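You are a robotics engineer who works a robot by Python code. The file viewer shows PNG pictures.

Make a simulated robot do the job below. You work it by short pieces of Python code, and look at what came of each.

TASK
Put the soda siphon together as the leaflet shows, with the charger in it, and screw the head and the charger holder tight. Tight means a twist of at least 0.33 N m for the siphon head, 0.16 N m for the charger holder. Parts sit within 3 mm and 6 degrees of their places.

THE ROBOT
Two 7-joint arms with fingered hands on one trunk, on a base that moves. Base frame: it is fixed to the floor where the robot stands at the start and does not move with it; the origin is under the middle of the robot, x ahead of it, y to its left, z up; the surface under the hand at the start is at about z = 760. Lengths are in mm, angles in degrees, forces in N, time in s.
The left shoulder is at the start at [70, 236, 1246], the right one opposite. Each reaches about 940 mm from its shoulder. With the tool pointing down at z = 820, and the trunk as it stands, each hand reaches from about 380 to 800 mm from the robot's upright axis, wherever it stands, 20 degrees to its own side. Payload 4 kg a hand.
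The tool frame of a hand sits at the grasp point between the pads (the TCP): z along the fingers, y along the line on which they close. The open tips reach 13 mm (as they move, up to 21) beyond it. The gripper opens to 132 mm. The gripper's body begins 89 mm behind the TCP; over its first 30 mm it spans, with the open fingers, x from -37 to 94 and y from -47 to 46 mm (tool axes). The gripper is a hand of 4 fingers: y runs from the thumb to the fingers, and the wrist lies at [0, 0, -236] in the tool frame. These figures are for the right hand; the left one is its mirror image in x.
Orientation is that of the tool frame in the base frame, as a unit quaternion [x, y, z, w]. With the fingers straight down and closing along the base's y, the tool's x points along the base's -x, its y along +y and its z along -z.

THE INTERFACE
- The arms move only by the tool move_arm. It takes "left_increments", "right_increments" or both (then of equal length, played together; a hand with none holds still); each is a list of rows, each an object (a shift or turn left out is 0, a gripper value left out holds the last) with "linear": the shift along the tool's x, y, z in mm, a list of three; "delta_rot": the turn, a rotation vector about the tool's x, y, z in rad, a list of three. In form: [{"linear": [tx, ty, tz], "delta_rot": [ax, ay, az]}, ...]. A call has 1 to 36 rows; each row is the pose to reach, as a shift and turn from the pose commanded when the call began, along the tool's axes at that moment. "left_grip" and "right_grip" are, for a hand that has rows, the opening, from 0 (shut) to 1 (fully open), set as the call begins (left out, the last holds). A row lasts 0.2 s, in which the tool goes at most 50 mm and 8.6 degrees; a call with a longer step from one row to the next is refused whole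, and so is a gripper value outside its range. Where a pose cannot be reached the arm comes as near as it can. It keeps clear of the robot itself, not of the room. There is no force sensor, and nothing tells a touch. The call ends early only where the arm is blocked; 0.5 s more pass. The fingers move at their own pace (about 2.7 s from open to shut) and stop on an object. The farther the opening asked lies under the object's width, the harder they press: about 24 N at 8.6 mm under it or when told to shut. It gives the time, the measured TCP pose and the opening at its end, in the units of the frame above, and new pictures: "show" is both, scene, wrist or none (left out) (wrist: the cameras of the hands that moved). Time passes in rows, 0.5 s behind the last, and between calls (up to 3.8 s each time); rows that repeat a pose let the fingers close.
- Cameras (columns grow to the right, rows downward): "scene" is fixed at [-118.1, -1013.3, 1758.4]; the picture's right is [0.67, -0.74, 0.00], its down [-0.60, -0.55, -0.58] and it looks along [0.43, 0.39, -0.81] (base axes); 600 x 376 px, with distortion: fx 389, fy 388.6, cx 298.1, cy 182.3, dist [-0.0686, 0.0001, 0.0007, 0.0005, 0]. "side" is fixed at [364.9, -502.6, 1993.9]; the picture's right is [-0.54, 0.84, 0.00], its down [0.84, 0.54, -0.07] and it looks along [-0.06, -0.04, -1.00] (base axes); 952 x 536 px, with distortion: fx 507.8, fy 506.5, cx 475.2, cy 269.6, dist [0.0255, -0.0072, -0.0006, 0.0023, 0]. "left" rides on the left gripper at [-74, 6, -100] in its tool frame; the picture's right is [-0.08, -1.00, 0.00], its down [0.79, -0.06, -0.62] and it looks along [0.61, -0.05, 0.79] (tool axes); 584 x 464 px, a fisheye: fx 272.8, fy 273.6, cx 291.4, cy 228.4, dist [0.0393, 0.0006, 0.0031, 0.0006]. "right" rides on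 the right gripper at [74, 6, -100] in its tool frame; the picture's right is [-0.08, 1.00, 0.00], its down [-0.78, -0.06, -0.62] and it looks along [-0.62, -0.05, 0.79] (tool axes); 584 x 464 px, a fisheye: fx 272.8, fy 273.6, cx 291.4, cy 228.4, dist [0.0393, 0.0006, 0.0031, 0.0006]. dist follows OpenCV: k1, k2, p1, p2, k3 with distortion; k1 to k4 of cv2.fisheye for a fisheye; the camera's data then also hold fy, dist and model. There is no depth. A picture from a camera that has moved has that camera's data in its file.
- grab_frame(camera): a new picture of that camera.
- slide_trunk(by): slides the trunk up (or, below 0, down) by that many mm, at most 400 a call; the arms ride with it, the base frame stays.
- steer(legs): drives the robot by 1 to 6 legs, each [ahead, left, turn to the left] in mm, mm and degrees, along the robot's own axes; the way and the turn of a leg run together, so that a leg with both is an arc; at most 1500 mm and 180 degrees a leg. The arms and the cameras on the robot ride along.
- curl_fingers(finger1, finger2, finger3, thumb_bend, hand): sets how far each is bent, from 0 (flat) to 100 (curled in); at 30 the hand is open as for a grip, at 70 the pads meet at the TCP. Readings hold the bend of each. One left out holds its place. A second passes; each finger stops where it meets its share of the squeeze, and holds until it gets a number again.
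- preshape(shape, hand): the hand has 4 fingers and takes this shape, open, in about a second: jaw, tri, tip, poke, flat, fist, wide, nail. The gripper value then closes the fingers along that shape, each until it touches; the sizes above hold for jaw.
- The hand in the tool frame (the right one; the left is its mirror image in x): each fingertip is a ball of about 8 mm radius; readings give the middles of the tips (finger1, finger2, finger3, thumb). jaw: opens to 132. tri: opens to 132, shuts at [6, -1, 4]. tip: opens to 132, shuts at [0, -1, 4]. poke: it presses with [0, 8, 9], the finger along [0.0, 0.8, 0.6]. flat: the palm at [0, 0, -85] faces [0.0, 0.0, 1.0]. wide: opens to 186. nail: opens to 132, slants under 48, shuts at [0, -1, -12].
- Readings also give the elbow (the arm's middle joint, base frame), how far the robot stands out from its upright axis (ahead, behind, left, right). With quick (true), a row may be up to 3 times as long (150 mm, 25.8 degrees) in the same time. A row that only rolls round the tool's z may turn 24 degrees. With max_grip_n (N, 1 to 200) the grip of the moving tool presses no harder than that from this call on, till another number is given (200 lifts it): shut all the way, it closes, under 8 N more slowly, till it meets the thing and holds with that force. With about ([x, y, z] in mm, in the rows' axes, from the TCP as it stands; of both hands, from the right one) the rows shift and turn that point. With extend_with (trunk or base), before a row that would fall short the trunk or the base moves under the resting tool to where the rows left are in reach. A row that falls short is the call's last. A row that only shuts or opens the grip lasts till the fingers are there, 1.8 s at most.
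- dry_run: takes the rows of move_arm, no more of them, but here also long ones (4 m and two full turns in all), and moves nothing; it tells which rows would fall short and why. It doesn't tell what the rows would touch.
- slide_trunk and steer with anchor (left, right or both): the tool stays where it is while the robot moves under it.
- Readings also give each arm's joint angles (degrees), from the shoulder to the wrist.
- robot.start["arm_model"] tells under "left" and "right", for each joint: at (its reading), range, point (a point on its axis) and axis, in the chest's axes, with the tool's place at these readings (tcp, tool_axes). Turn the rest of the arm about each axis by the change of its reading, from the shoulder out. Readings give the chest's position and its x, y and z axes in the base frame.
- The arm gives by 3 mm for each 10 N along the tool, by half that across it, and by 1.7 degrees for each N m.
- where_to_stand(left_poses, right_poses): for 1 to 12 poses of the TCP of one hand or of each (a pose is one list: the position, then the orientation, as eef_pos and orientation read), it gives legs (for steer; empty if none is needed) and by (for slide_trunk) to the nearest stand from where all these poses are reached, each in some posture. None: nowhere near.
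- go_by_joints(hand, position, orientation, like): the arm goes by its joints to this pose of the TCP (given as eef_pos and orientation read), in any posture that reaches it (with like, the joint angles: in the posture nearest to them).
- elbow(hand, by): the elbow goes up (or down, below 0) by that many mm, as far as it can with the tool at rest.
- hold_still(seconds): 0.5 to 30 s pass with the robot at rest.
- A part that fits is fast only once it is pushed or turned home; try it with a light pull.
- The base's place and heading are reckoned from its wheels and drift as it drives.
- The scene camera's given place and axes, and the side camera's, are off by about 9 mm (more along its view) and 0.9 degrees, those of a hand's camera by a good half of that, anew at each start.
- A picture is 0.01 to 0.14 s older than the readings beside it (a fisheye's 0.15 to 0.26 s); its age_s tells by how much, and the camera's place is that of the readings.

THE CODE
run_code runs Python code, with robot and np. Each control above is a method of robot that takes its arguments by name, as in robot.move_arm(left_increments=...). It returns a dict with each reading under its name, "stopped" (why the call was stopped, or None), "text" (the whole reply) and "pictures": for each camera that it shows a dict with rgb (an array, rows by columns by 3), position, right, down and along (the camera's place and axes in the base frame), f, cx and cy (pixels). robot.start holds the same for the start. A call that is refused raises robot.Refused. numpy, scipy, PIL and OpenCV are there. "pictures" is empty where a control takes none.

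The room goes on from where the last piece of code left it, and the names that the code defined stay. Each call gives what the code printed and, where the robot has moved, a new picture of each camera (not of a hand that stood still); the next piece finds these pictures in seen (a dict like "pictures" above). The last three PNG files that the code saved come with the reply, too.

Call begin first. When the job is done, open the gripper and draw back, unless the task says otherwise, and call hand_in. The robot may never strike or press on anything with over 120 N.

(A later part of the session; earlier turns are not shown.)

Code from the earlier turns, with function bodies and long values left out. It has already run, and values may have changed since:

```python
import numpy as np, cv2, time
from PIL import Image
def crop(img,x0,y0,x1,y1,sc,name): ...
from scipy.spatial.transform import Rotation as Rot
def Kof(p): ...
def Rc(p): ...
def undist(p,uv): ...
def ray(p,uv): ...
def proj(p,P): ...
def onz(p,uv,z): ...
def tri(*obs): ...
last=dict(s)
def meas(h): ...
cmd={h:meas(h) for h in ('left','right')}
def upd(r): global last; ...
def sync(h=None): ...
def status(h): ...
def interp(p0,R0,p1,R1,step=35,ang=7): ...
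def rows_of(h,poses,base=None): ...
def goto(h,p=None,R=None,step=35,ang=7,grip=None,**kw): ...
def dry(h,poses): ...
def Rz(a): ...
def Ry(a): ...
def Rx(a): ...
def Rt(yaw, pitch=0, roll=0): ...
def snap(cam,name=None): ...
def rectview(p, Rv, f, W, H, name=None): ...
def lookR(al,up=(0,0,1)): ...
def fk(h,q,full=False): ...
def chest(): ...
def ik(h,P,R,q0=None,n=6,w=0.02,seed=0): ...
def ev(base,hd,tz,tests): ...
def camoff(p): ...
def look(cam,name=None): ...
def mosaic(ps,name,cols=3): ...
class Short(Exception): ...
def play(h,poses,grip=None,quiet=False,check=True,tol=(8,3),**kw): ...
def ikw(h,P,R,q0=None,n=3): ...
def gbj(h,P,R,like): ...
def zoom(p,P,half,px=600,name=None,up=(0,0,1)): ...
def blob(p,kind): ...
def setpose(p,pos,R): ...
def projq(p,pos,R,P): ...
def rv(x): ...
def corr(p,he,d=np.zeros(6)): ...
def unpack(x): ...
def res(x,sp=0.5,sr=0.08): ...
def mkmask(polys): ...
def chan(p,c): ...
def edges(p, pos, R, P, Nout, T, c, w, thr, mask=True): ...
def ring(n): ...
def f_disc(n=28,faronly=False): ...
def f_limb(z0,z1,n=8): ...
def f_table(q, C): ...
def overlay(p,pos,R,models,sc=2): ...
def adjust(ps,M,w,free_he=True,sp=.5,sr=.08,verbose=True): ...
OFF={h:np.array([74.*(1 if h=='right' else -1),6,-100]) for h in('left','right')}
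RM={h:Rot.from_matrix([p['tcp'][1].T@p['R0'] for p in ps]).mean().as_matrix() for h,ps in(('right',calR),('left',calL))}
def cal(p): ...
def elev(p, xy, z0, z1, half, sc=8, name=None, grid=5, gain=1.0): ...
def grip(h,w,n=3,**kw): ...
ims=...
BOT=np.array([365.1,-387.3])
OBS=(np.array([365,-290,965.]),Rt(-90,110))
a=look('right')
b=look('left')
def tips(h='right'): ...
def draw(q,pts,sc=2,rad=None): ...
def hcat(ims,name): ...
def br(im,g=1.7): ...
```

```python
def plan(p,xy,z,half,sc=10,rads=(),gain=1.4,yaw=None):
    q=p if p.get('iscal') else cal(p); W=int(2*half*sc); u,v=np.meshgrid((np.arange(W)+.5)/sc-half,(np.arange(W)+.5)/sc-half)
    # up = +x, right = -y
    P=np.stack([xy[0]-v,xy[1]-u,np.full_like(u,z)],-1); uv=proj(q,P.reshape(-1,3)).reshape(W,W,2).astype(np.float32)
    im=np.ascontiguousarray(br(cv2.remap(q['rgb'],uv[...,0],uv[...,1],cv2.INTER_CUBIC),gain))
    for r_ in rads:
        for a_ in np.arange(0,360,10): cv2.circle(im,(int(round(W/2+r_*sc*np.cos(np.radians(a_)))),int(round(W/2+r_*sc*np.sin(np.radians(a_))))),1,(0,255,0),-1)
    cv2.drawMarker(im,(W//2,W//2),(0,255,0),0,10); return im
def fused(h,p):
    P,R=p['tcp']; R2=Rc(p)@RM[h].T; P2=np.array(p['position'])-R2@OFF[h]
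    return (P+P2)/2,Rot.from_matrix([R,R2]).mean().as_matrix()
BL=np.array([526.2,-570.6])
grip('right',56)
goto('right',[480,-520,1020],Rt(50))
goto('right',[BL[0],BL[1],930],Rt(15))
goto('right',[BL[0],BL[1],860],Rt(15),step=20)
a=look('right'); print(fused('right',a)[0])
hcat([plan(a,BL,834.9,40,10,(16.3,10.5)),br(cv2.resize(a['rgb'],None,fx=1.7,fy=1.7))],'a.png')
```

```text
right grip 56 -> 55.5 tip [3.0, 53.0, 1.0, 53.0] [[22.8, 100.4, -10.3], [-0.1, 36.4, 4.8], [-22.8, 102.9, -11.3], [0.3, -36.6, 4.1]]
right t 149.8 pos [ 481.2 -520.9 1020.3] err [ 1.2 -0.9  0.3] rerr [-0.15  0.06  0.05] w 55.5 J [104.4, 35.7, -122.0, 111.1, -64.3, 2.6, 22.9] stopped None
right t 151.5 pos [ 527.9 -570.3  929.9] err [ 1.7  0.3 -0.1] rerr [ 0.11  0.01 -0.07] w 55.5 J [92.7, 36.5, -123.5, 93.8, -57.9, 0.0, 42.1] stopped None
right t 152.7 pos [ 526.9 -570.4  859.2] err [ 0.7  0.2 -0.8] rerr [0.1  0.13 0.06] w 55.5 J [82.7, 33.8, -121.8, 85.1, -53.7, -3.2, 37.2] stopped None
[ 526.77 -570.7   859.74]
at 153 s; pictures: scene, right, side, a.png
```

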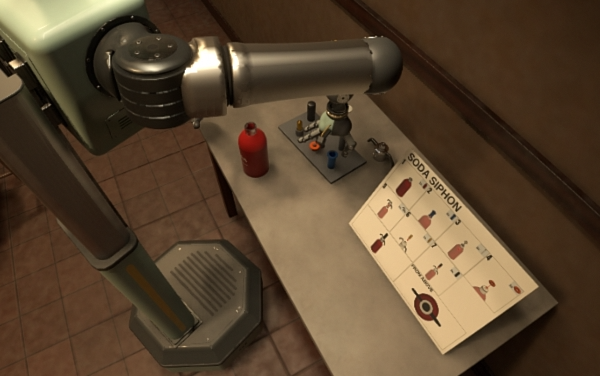

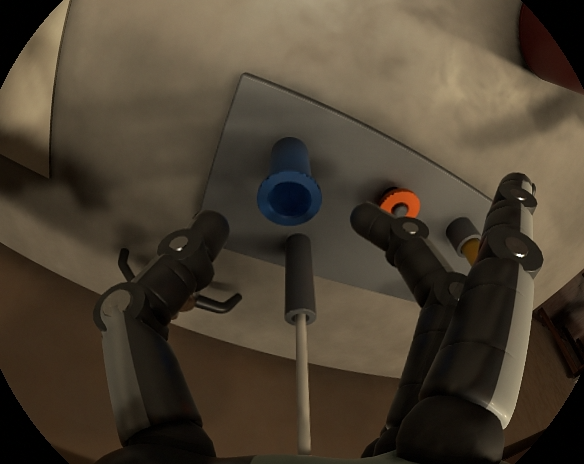

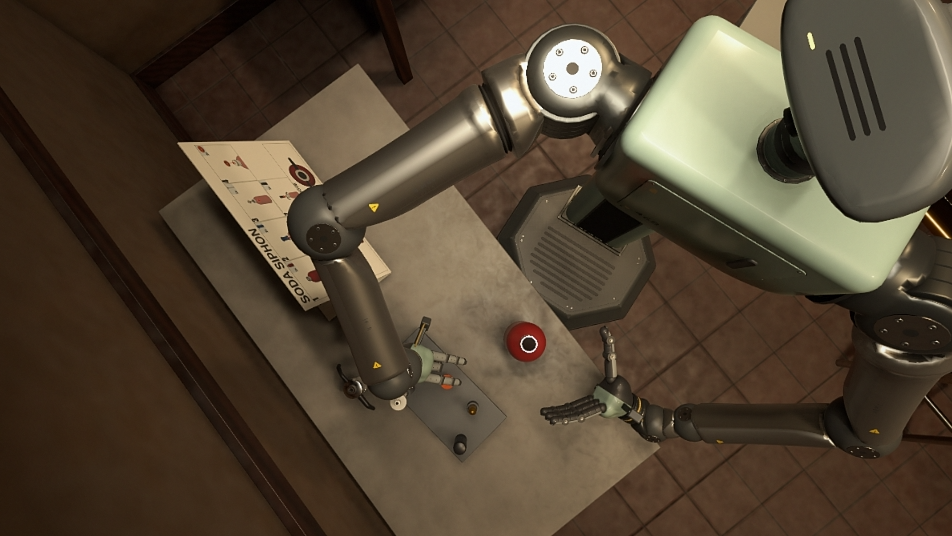

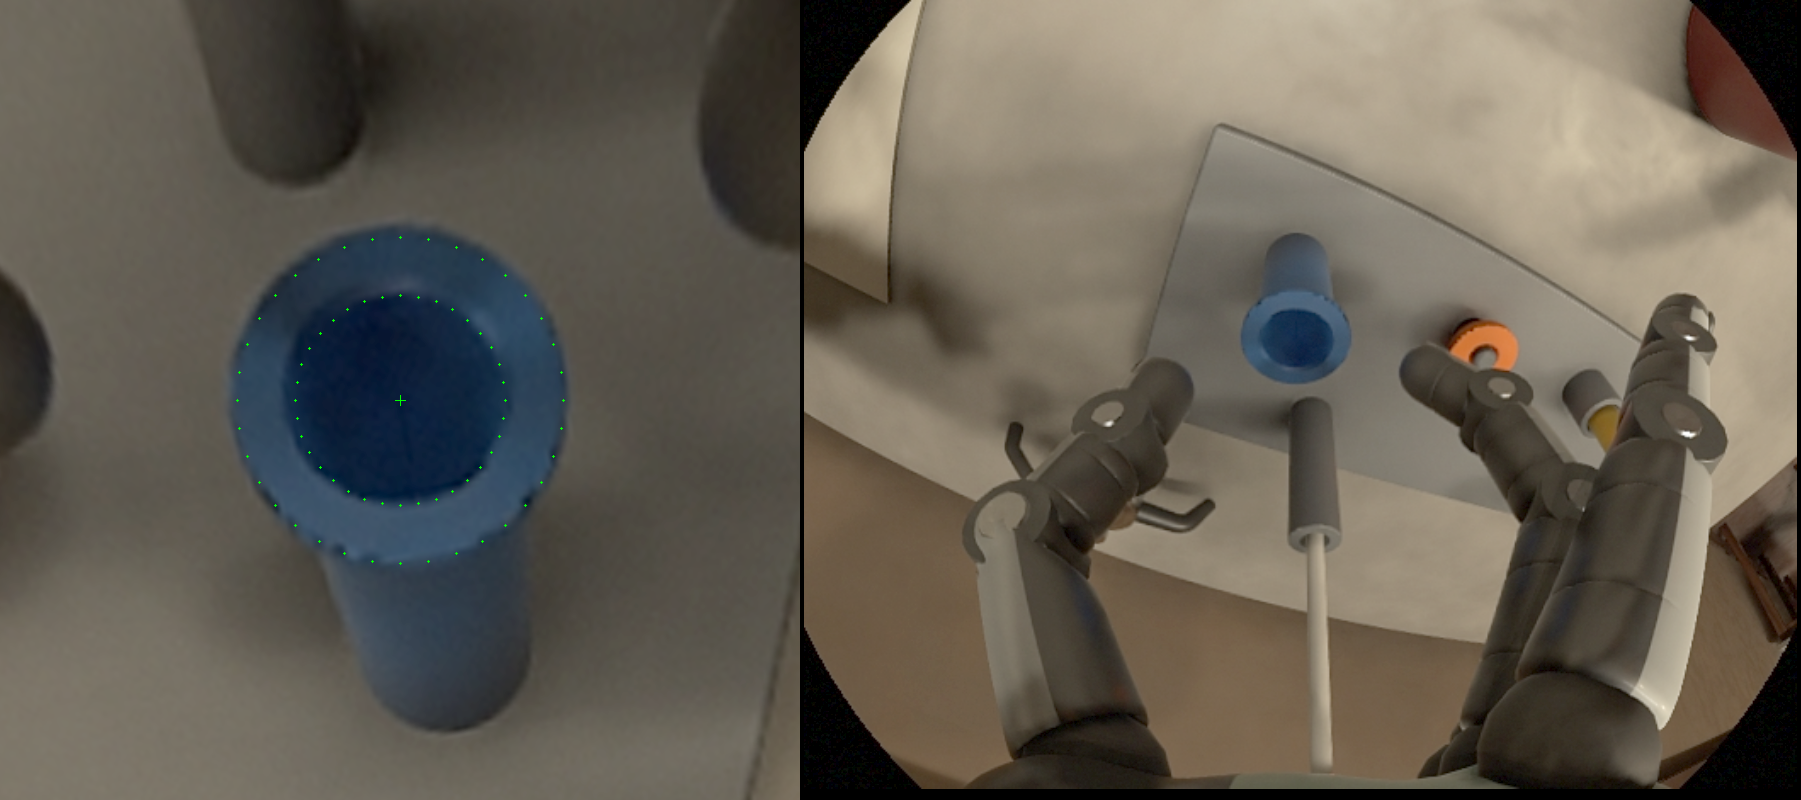

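```python
BL=np.array([526.3,-570.4])
goto('right',[BL[0]-.3,BL[1],825],step=10)
grip('right',36)
a0=look('right')
grip('right',0,n=8,max_grip_n=7)
a=look('right'); print(last['right_width'],last['right_fingertips'],fused('right',a)[0])
hcat([br(cv2.resize(x['rgb'][120:340,180:400],None,fx=4,fy=4,interpolation=cv2.INTER_CUBIC)) for x in(a0,a)],'a.png')
```

```text
right t 154.3 pos [ 524.3 -569.5  824.6] err [-1.7  0.9 -0.4] rerr [0.1  0.13 0.06] w 55.5 J [78.4, 31.7, -122.3, 80.1, -50.6, -3.7, 35.2] stopped None
right grip 36 -> 36.1 tip [3.0, 59.0, 1.0, 59.0] [[23.0, 99.0, -9.0], [0.3, 25.9, 5.2], [-22.8, 102.9, -11.3], [0.2, -27.1, 2.3]]
right grip 0 -> 23.1 tip [25.0, 64.0, 22.0, 63.0] [[23.0, 79.3, 4.0], [0.4, 17.6, 5.2], [-23.2, 81.4, 3.0], [-0.3, -19.2, 3.2]]
23.1 [[23.2, 77.3, 4.0], [0.4, 17.6, 5.2], [-23.2, 81.4, 3.0], [-0.3, -19.2, 3.2]] [ 525.11 -570.35  825.08]
at 160 s; pictures: scene, right, side, a.png
```

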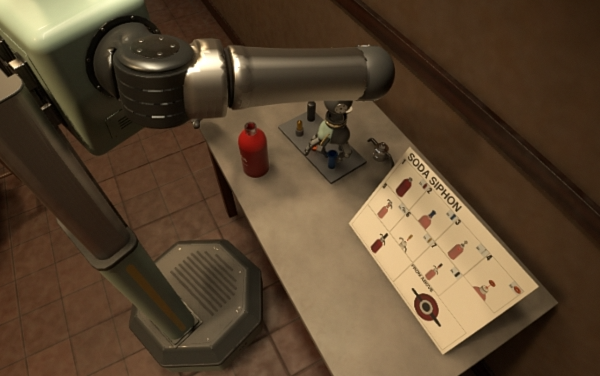

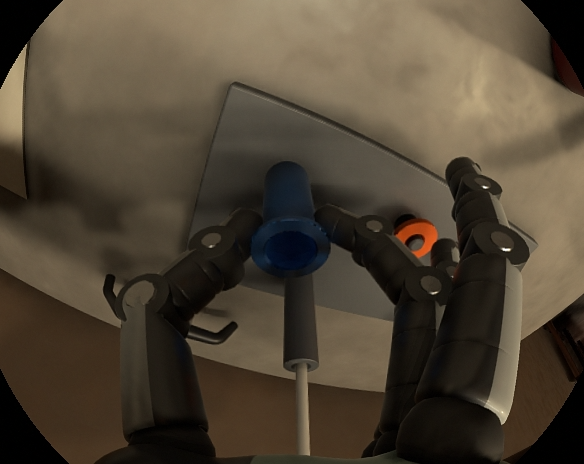

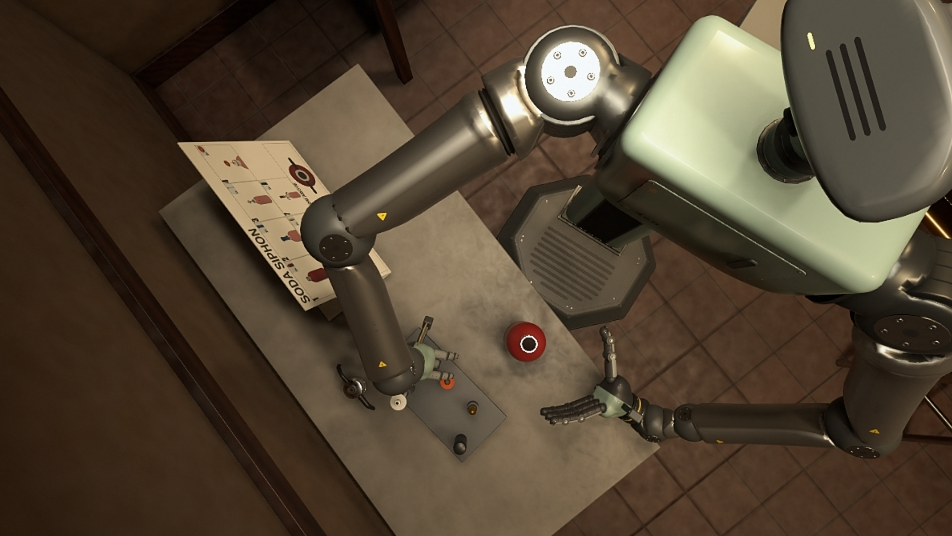

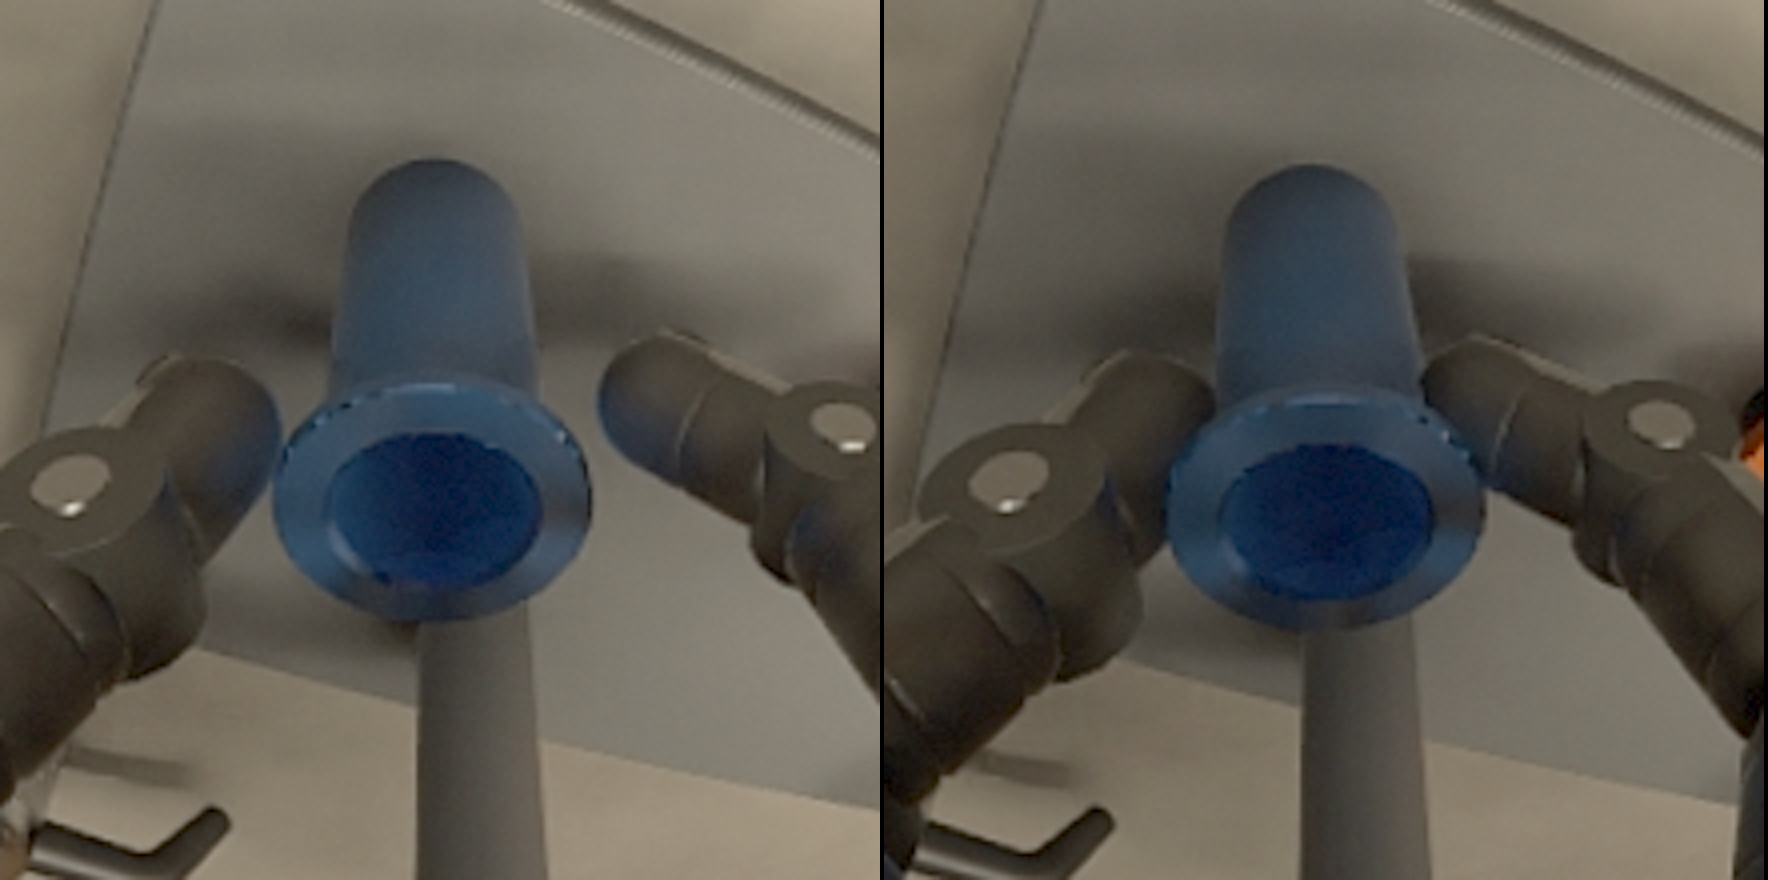

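```python
P=cmd['right'][0]
goto('right',P+[0,0,20],step=7)
goto('right',P+[0,0,110],step=20)
goto('right',[480,-520,1040],Rt(40),step=25,ang=6)
goto('right',[BOT[0],BOT[1],1030],Rt(90),step=20,ang=6)
a=look('right'); b=look('left'); print(last['right_width'])
hcat([elev(b,BOT,920,1050,40,7,gain=1.6),elev(a,BOT,900,1070,40,6,gain=1.6)],'a.png')
```

```text
right t 160.8 pos [ 526.6 -569.3  844.5] err [ 0.6  1.1 -0.5] rerr [0.11 0.01 0.06] w 23.1 J [80.6, 33.1, -121.3, 83.0, -52.7, -3.8, 36.2] stopped None
right t 162.4 pos [ 527.6 -569.9  934.3] err [ 1.6  0.5 -0.7] rerr [0.11 0.01 0.06] w 23.1 J [91.1, 37.5, -119.9, 93.8, -60.7, -1.0, 41.0] stopped None
right t 164.1 pos [ 481.1 -519.4 1039.8] err [ 1.1  0.6 -0.2] rerr [-0.03 -0.25 -0.01] w 23.1 J [102.6, 38.0, -115.1, 112.1, -70.3, 2.4, 32.8] stopped None
right t 167.1 pos [ 364.8 -386.2 1028.1] err [-0.3  1.1 -1.9] rerr [-0.08  0.24 -0.32] w 23.1 J [101.3, 17.6, -112.7, 125.4, -68.1, -2.0, 15.8] stopped None
23.1
at 168 s; pictures: scene, right, side, a.png
```

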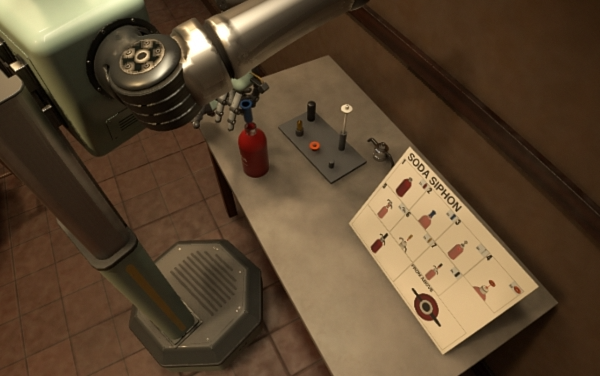

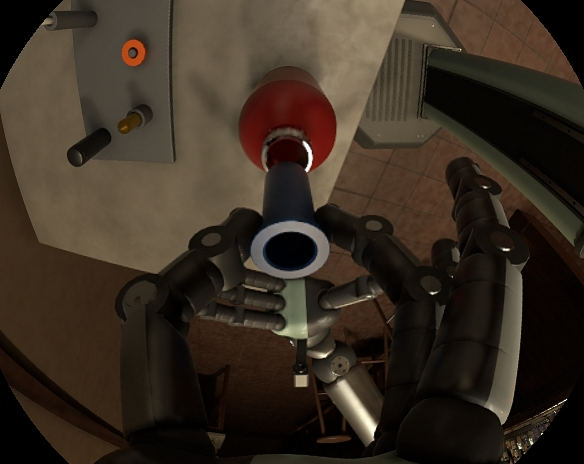

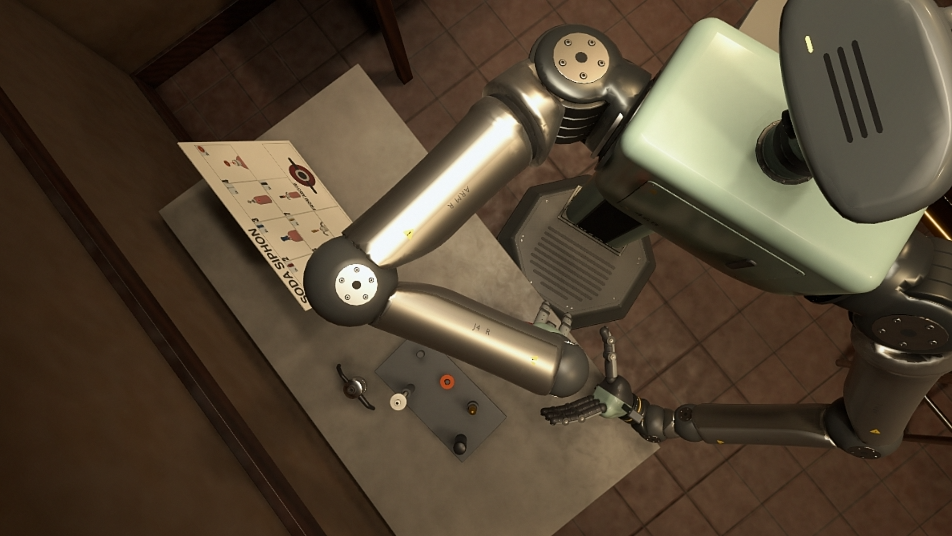

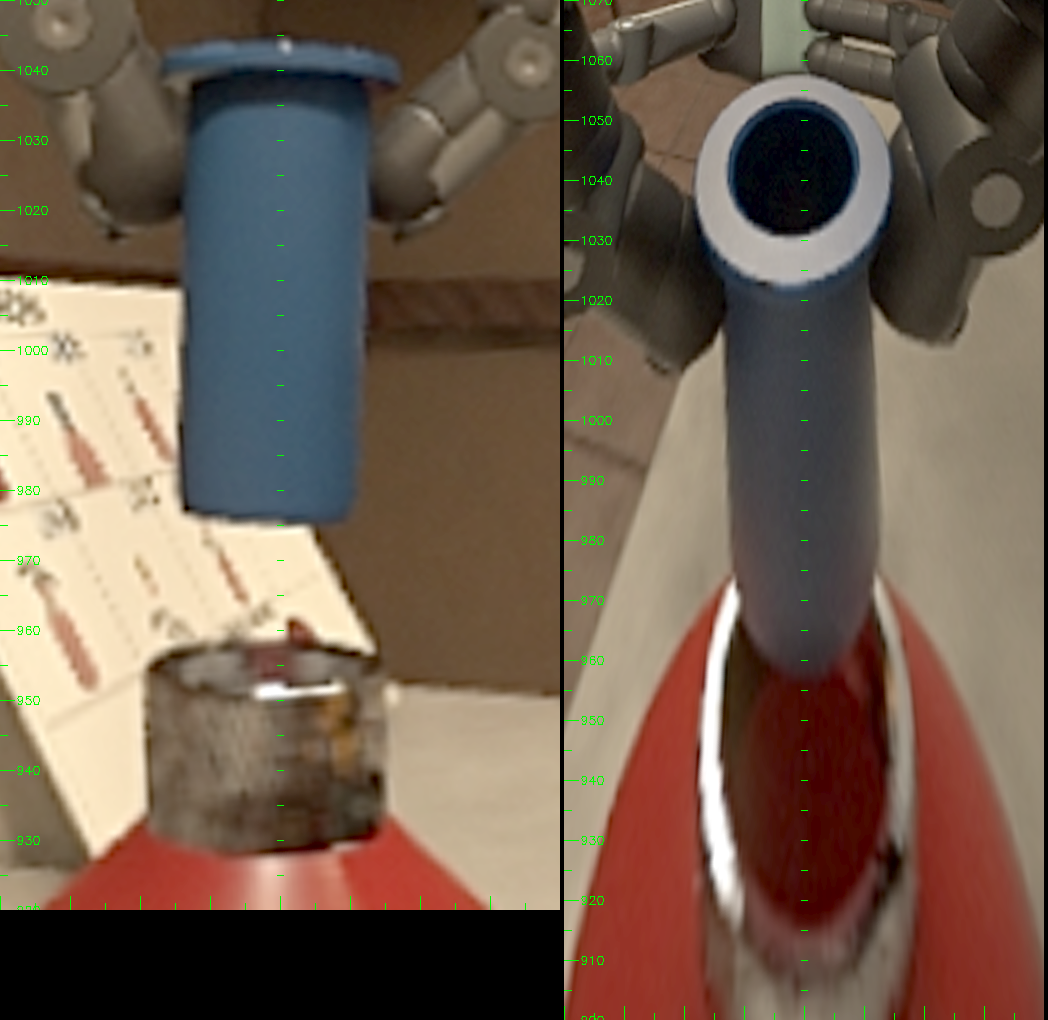

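```python
hcat([plan(a,BOT,954.5,25,12,(17,14)),plan(a,BOT,976.5,25,12,(12.5,)),plan(a,BOT,1042,25,12,(16.7,11))],'a.png')
print(fused('right',a)[0],fused('left',b)[0],b['tcp'][0],cal(b)['position'])
```

```text
[ 364.77 -386.06 1028.74] [ 364.75 -290.4   964.46] [ 364.3 -289.9  963.7] [ 371.1  -169.1  1003.87]
at 168 s; pictures: a.png
```

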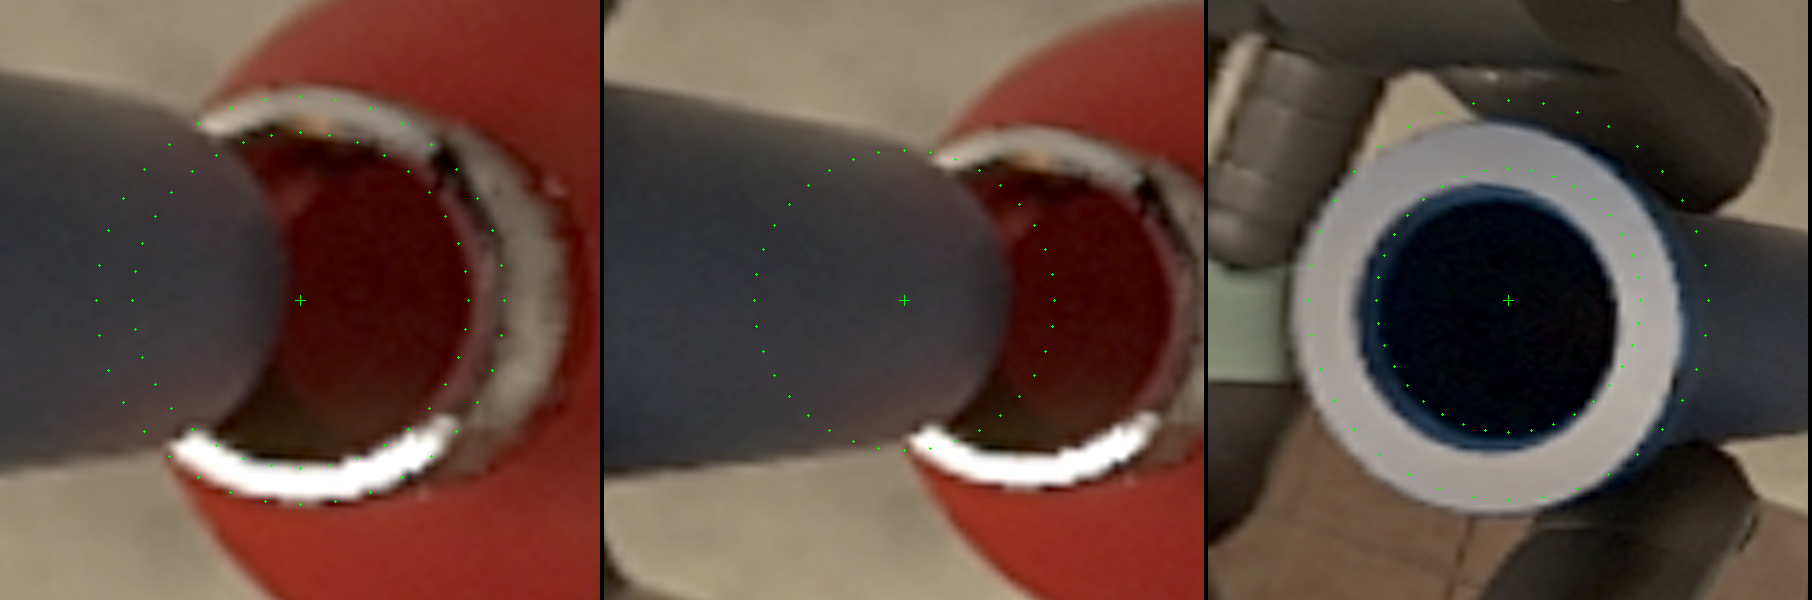

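```python
def nudge(h,d=(0,0,0),rot=(0,0,0),about=None,**kw):
    P,R=cmd[h]; Q=rv(np.array(rot,float)); A=P if about is None else np.array(about,float)
    return goto(h,A+Q@(P-A)+np.array(d,float),Q@R,**kw)
nudge('right',(0.2,-3.0,-17),(0,1.7,0),about=(365,-385,976),step=6)
a=look('right'); b=look('left'); print(fused('right',a)[0])
hcat([elev(b,BOT,930,1030,30,7,gain=1.6),plan(a,BOT,954.5,25,12,(17,14)),plan(a,BOT,1023.5,25,12,(16.5,11))],'a.png')
```

```text
right t 169.1 pos [ 367.2 -389.5 1013.1] err [0.3  0.8  0.13] rerr [-0.16 -0.08  0.  ] w 23.1 J [99.4, 17.9, -114.1, 123.2, -67.2, -2.3, 12.9] stopped None
[ 367.06 -388.47 1012.57]
at 170 s; pictures: scene, right, side, a.png
```

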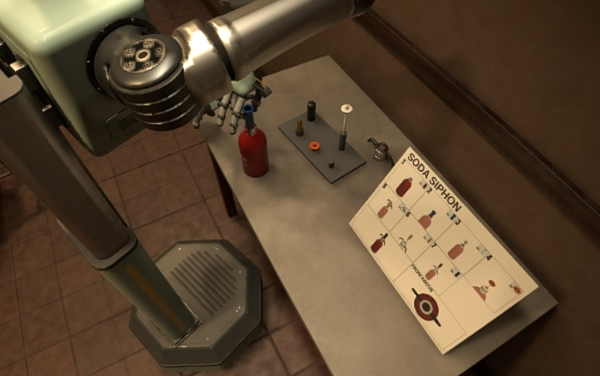

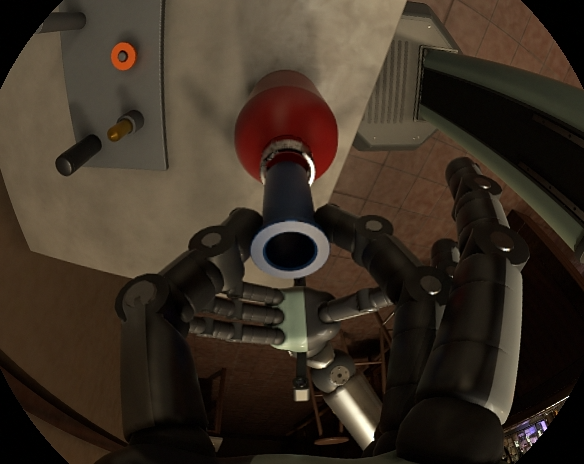

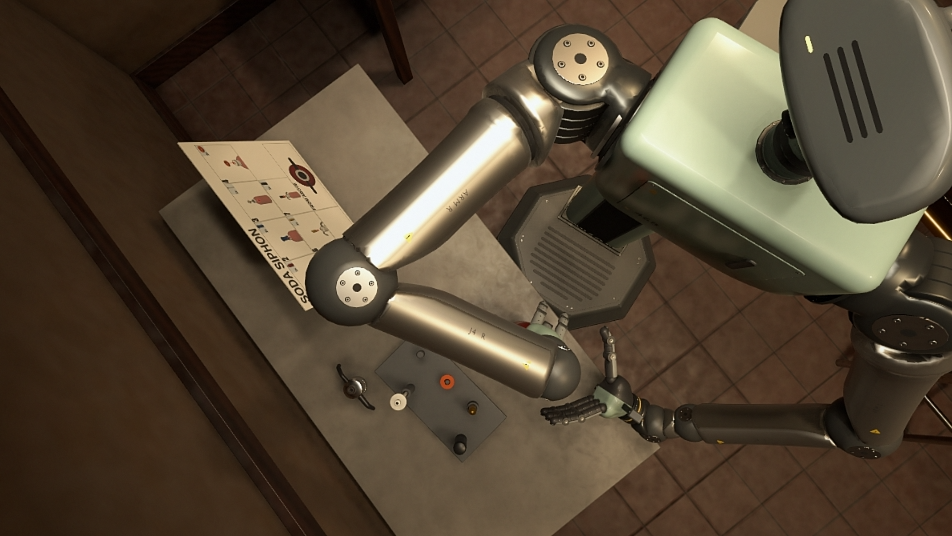

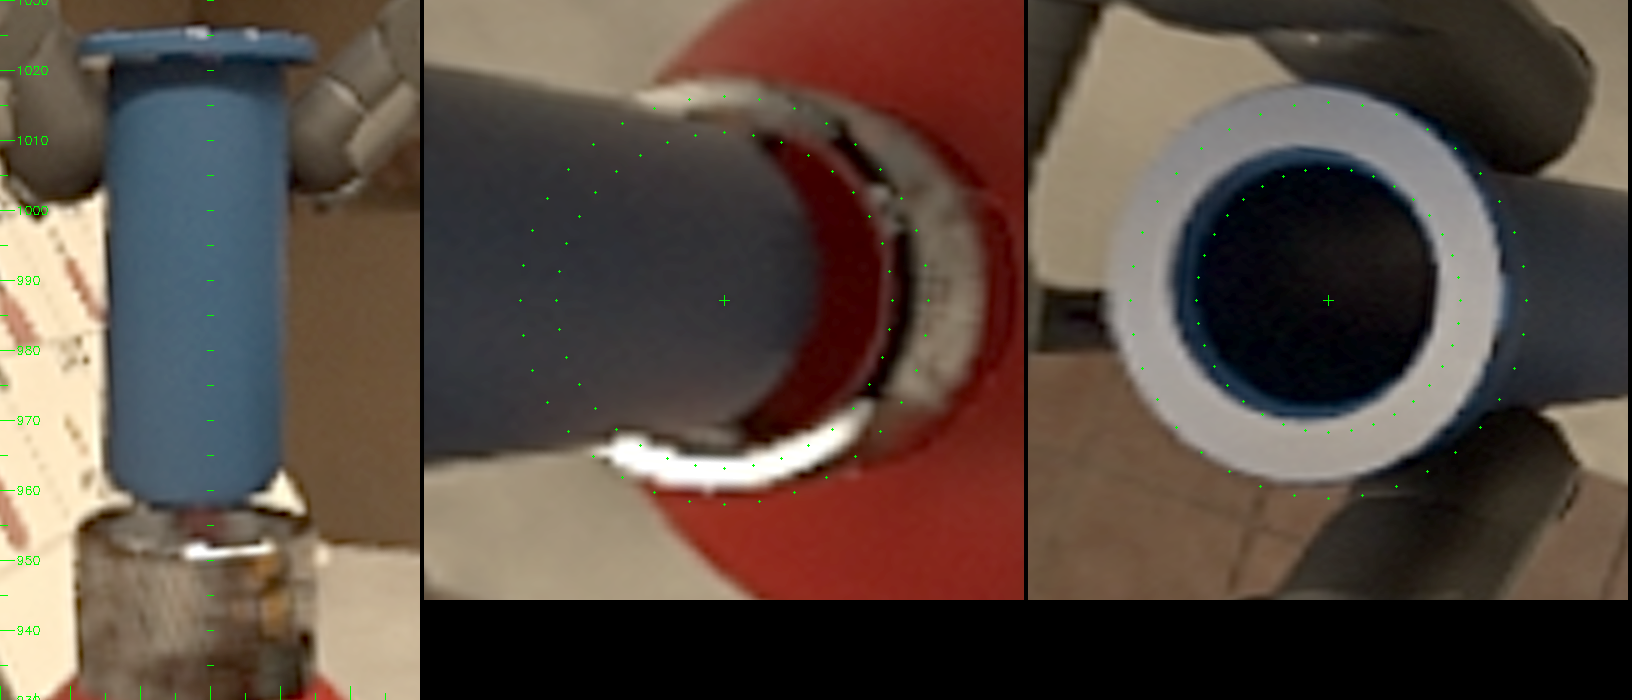

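```python
nudge('right',(0,-0.9,-2),step=3)
nudge('right',(0,0,-12),step=3)
b1=look('left')
nudge('right',(0,0,-28),step=5)
a=look('right'); b=look('left'); print(fused('right',a)[0])
hcat([elev(b1,BOT,920,1030,35,7,gain=1.6),elev(b,BOT,920,1030,35,7,gain=1.6)],'a.png')
```

```text
right t 170.6 pos [ 367.3 -390.6 1010.8] err [ 0.4   0.6  -0.17] rerr [-0.16 -0.08  0.16] w 23.1 J [99.2, 18.1, -114.3, 123.1, -67.1, -2.6, 12.6] stopped None
right t 171.7 pos [ 366.9 -390.1  999.3] err [-0.    1.1   0.33] rerr [-0.16 -0.08  0.16] w 22.7 J [97.8, 17.7, -115.1, 122.2, -66.5, -4.0, 11.8] stopped None
right t 173.8 pos [ 366.1 -391.6  971.3] err [-0.8  -0.4   0.33] rerr [-0.16 -0.24  0.16] w 22.7 J [94.7, 16.7, -118.0, 119.5, -64.2, -7.4, 9.9] stopped None
[ 365.81 -391.36  971.79]
at 175 s; pictures: scene, right, side, a.png
```

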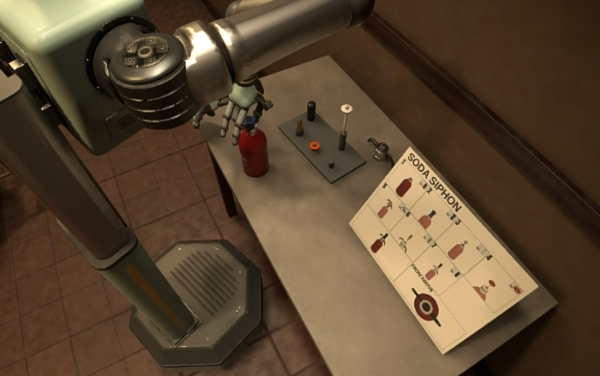

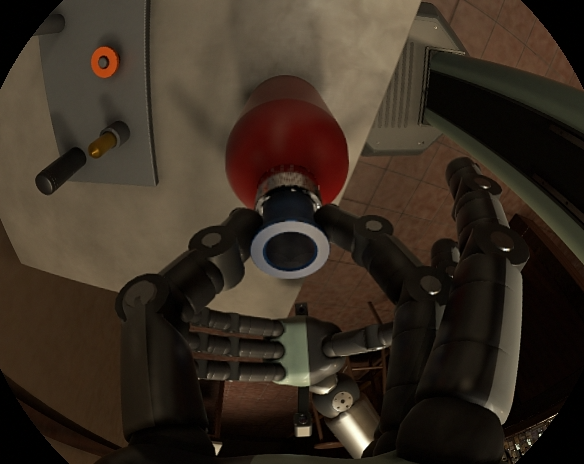

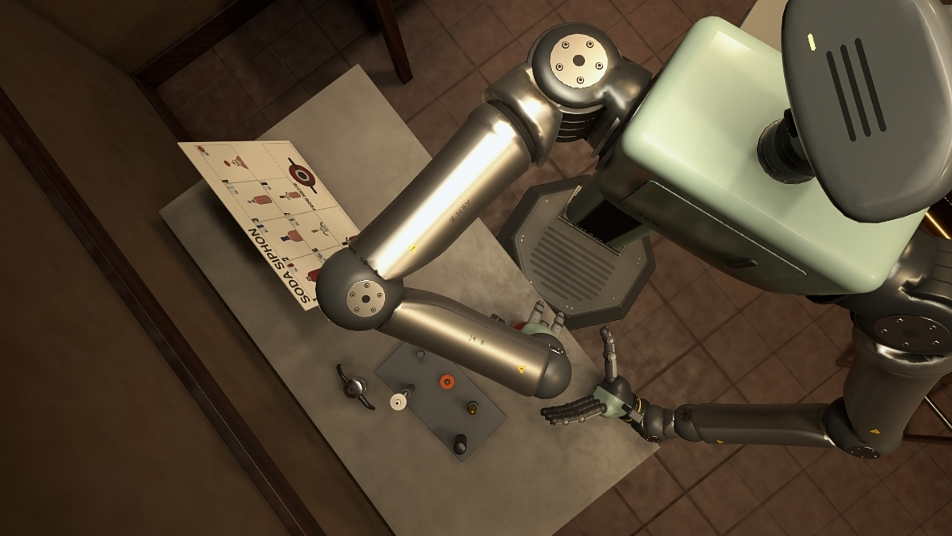

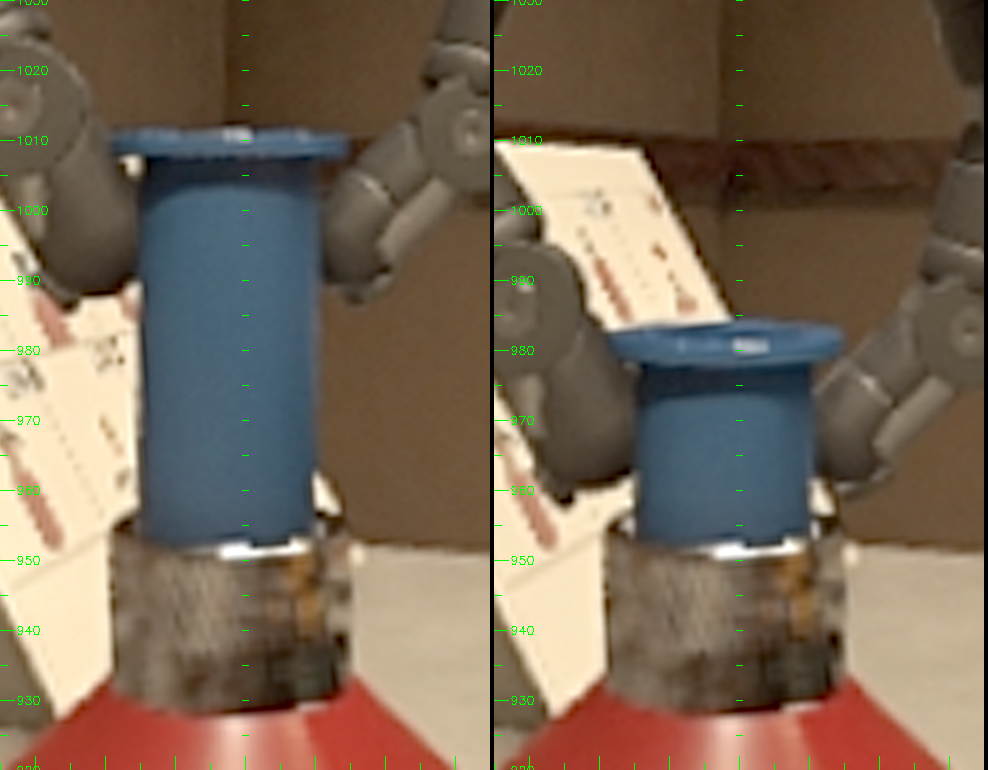

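```python
nudge('right',(0,0,-4),step=2)
ims=[]
for w in(28,32,37,50):
    grip('right',w,n=2); b=look('left'); ims.append(elev(b,BOT,925,1000,32,7,gain=1.6))
hcat(ims,'a.png')
```

```text
right t 175.3 pos [ 367.4 -391.1  968.3] err [0.5  0.1  1.33] rerr [-0.08 -0.16  0.  ] w 23.5 J [94.3, 16.7, -118.2, 119.1, -64.0, -7.6, 9.5] stopped None
right grip 28 -> 26.8 tip [26.0, 63.0, 22.0, 62.0] [[23.2, 77.3, 4.0], [-0.3, 20.0, 5.3], [-23.2, 81.4, 3.0], [0.0, -21.5, 2.5]]
right grip 32 -> 31.3 tip [22.0, 61.0, 18.0, 61.0] [[23.1, 83.3, 2.5], [-0.1, 22.9, 5.0], [-23.3, 87.1, 0.3], [-0.3, -23.7, 2.4]]
right grip 37 -> 37.9 tip [1.0, 59.0, 2.0, 59.0] [[24.0, 102.0, -11.2], [0.3, 26.4, 4.5], [-23.2, 101.8, -11.6], [-0.6, -28.2, 2.9]]
right grip 50 -> 50.8 tip [2.0, 55.0, 2.0, 55.0] [[22.5, 100.9, -10.1], [0.7, 33.2, 4.6], [-23.2, 101.8, -11.6], [0.4, -34.0, 3.3]]
at 181 s; pictures: scene, right, side, a.png
```

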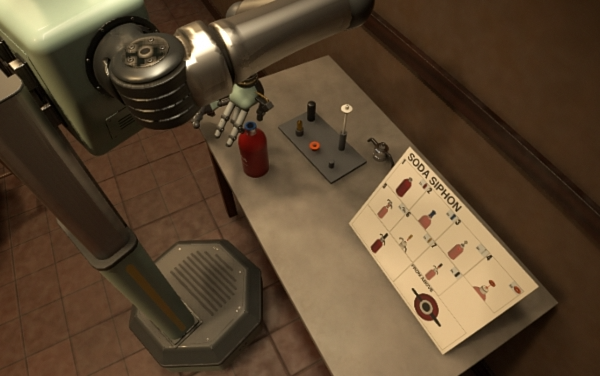

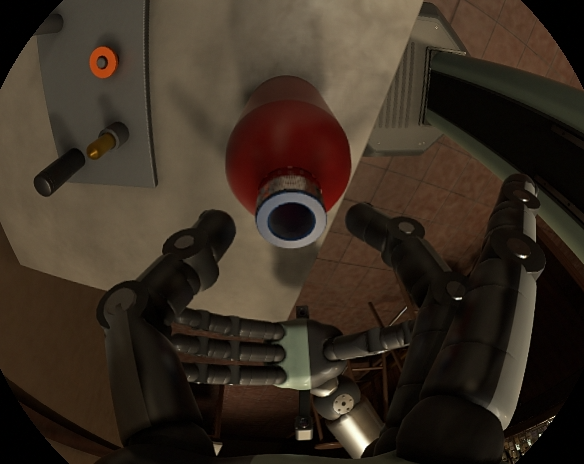

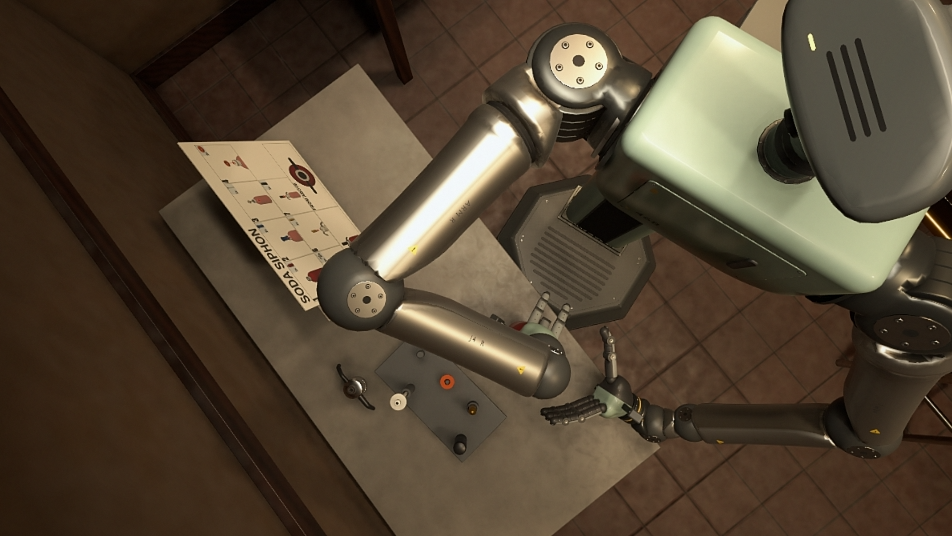

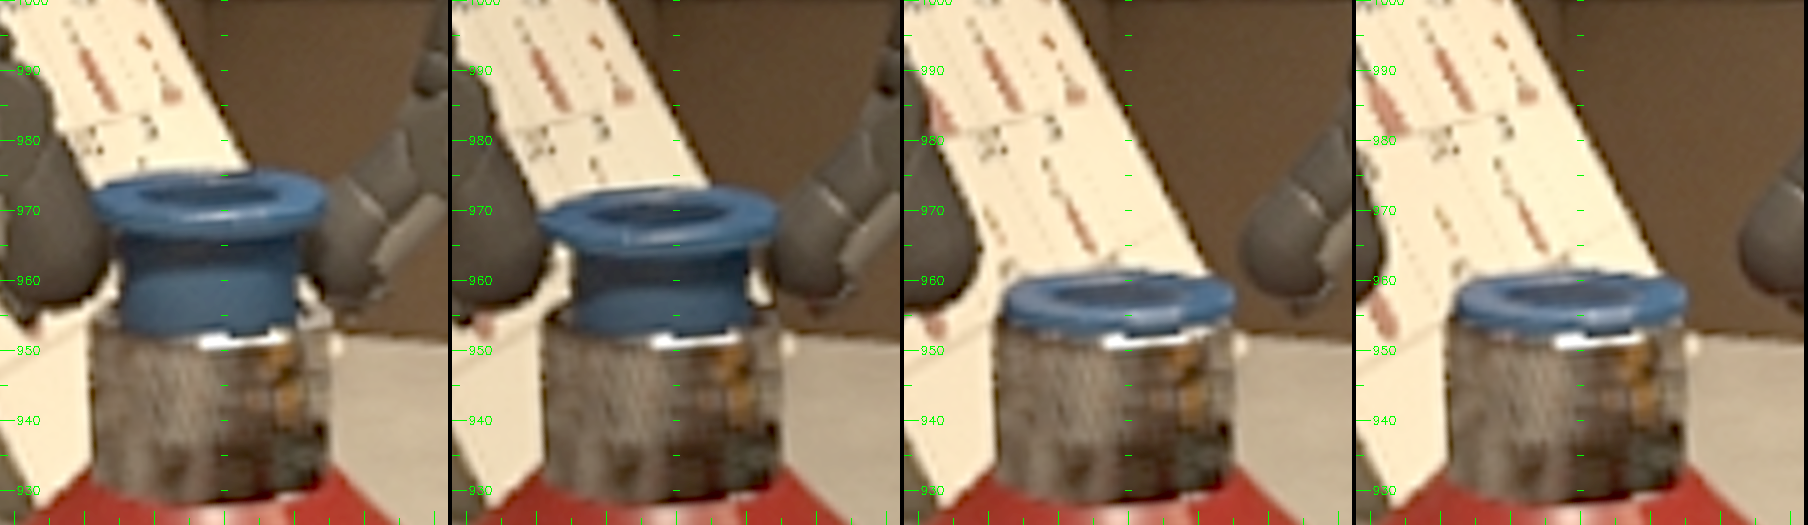

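```python
goto('right',[BOT[0]+1,BOT[1]-3,1020],Rt(90),step=15)
grip('right',40)
RI=np.array([608.6,-547.2]); RR_=Rt(50)@Rx(-2.5)
goto('right',[RI[0],RI[1],1020],RR_)
goto('right',[RI[0],RI[1],990],RR_,step=15)
goto('left',[500,-330,965],Rt(-70,110))
a=look('right'); b=look('left'); print(fused('right',a)[0])
hcat([elev(b,RI,925,1005,35,9,gain=1.4),plan(a,RI,955.5,22,12,(16.3,5.75)),plan(a,RI,968,22,12,(5.75,))],'a.png')
```

```text
right t 182.5 pos [ 364.8 -391.5 1021.1] err [-1.3 -1.2  1.1] rerr [-0.   -0.16  0.  ] w 50.8 J [99.8, 18.0, -113.6, 125.0, -67.9, -4.0, 14.6] stopped None
right grip 40 -> 39.1 tip [2.0, 58.0, 1.0, 58.0] [[22.8, 101.9, -12.0], [-0.2, 27.7, 4.5], [-22.6, 102.8, -11.8], [-0.2, -30.0, 3.4]]
right t 186.4 pos [ 609.7 -546.3 1019.1] err [ 1.1  0.9 -0.9] rerr [ 0.24  0.09 -0.05] w 39.2 J [98.9, 27.8, -118.9, 76.7, -67.3, 15.8, -0.1] stopped None
right t 187.4 pos [ 609.3 -546.2  987.3] err [ 0.7  1.  -2.7] rerr [ 0.14  0.04 -0.05] w 39.2 J [95.5, 27.0, -119.9, 74.6, -64.4, 14.3, -0.7] stopped None
left t 189.0 pos [ 498.7 -329.9  963.4] err [-1.3  0.1 -1.6] rerr [ 0.35  0.08 -0.02] w 184.3 J [18.8, 28.5, -63.4, 67.2, 7.4, 60.6, 126.2] stopped None
[ 609.17 -547.56  987.48]
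at 190 s; pictures: scene, right, left, side, a.png
```

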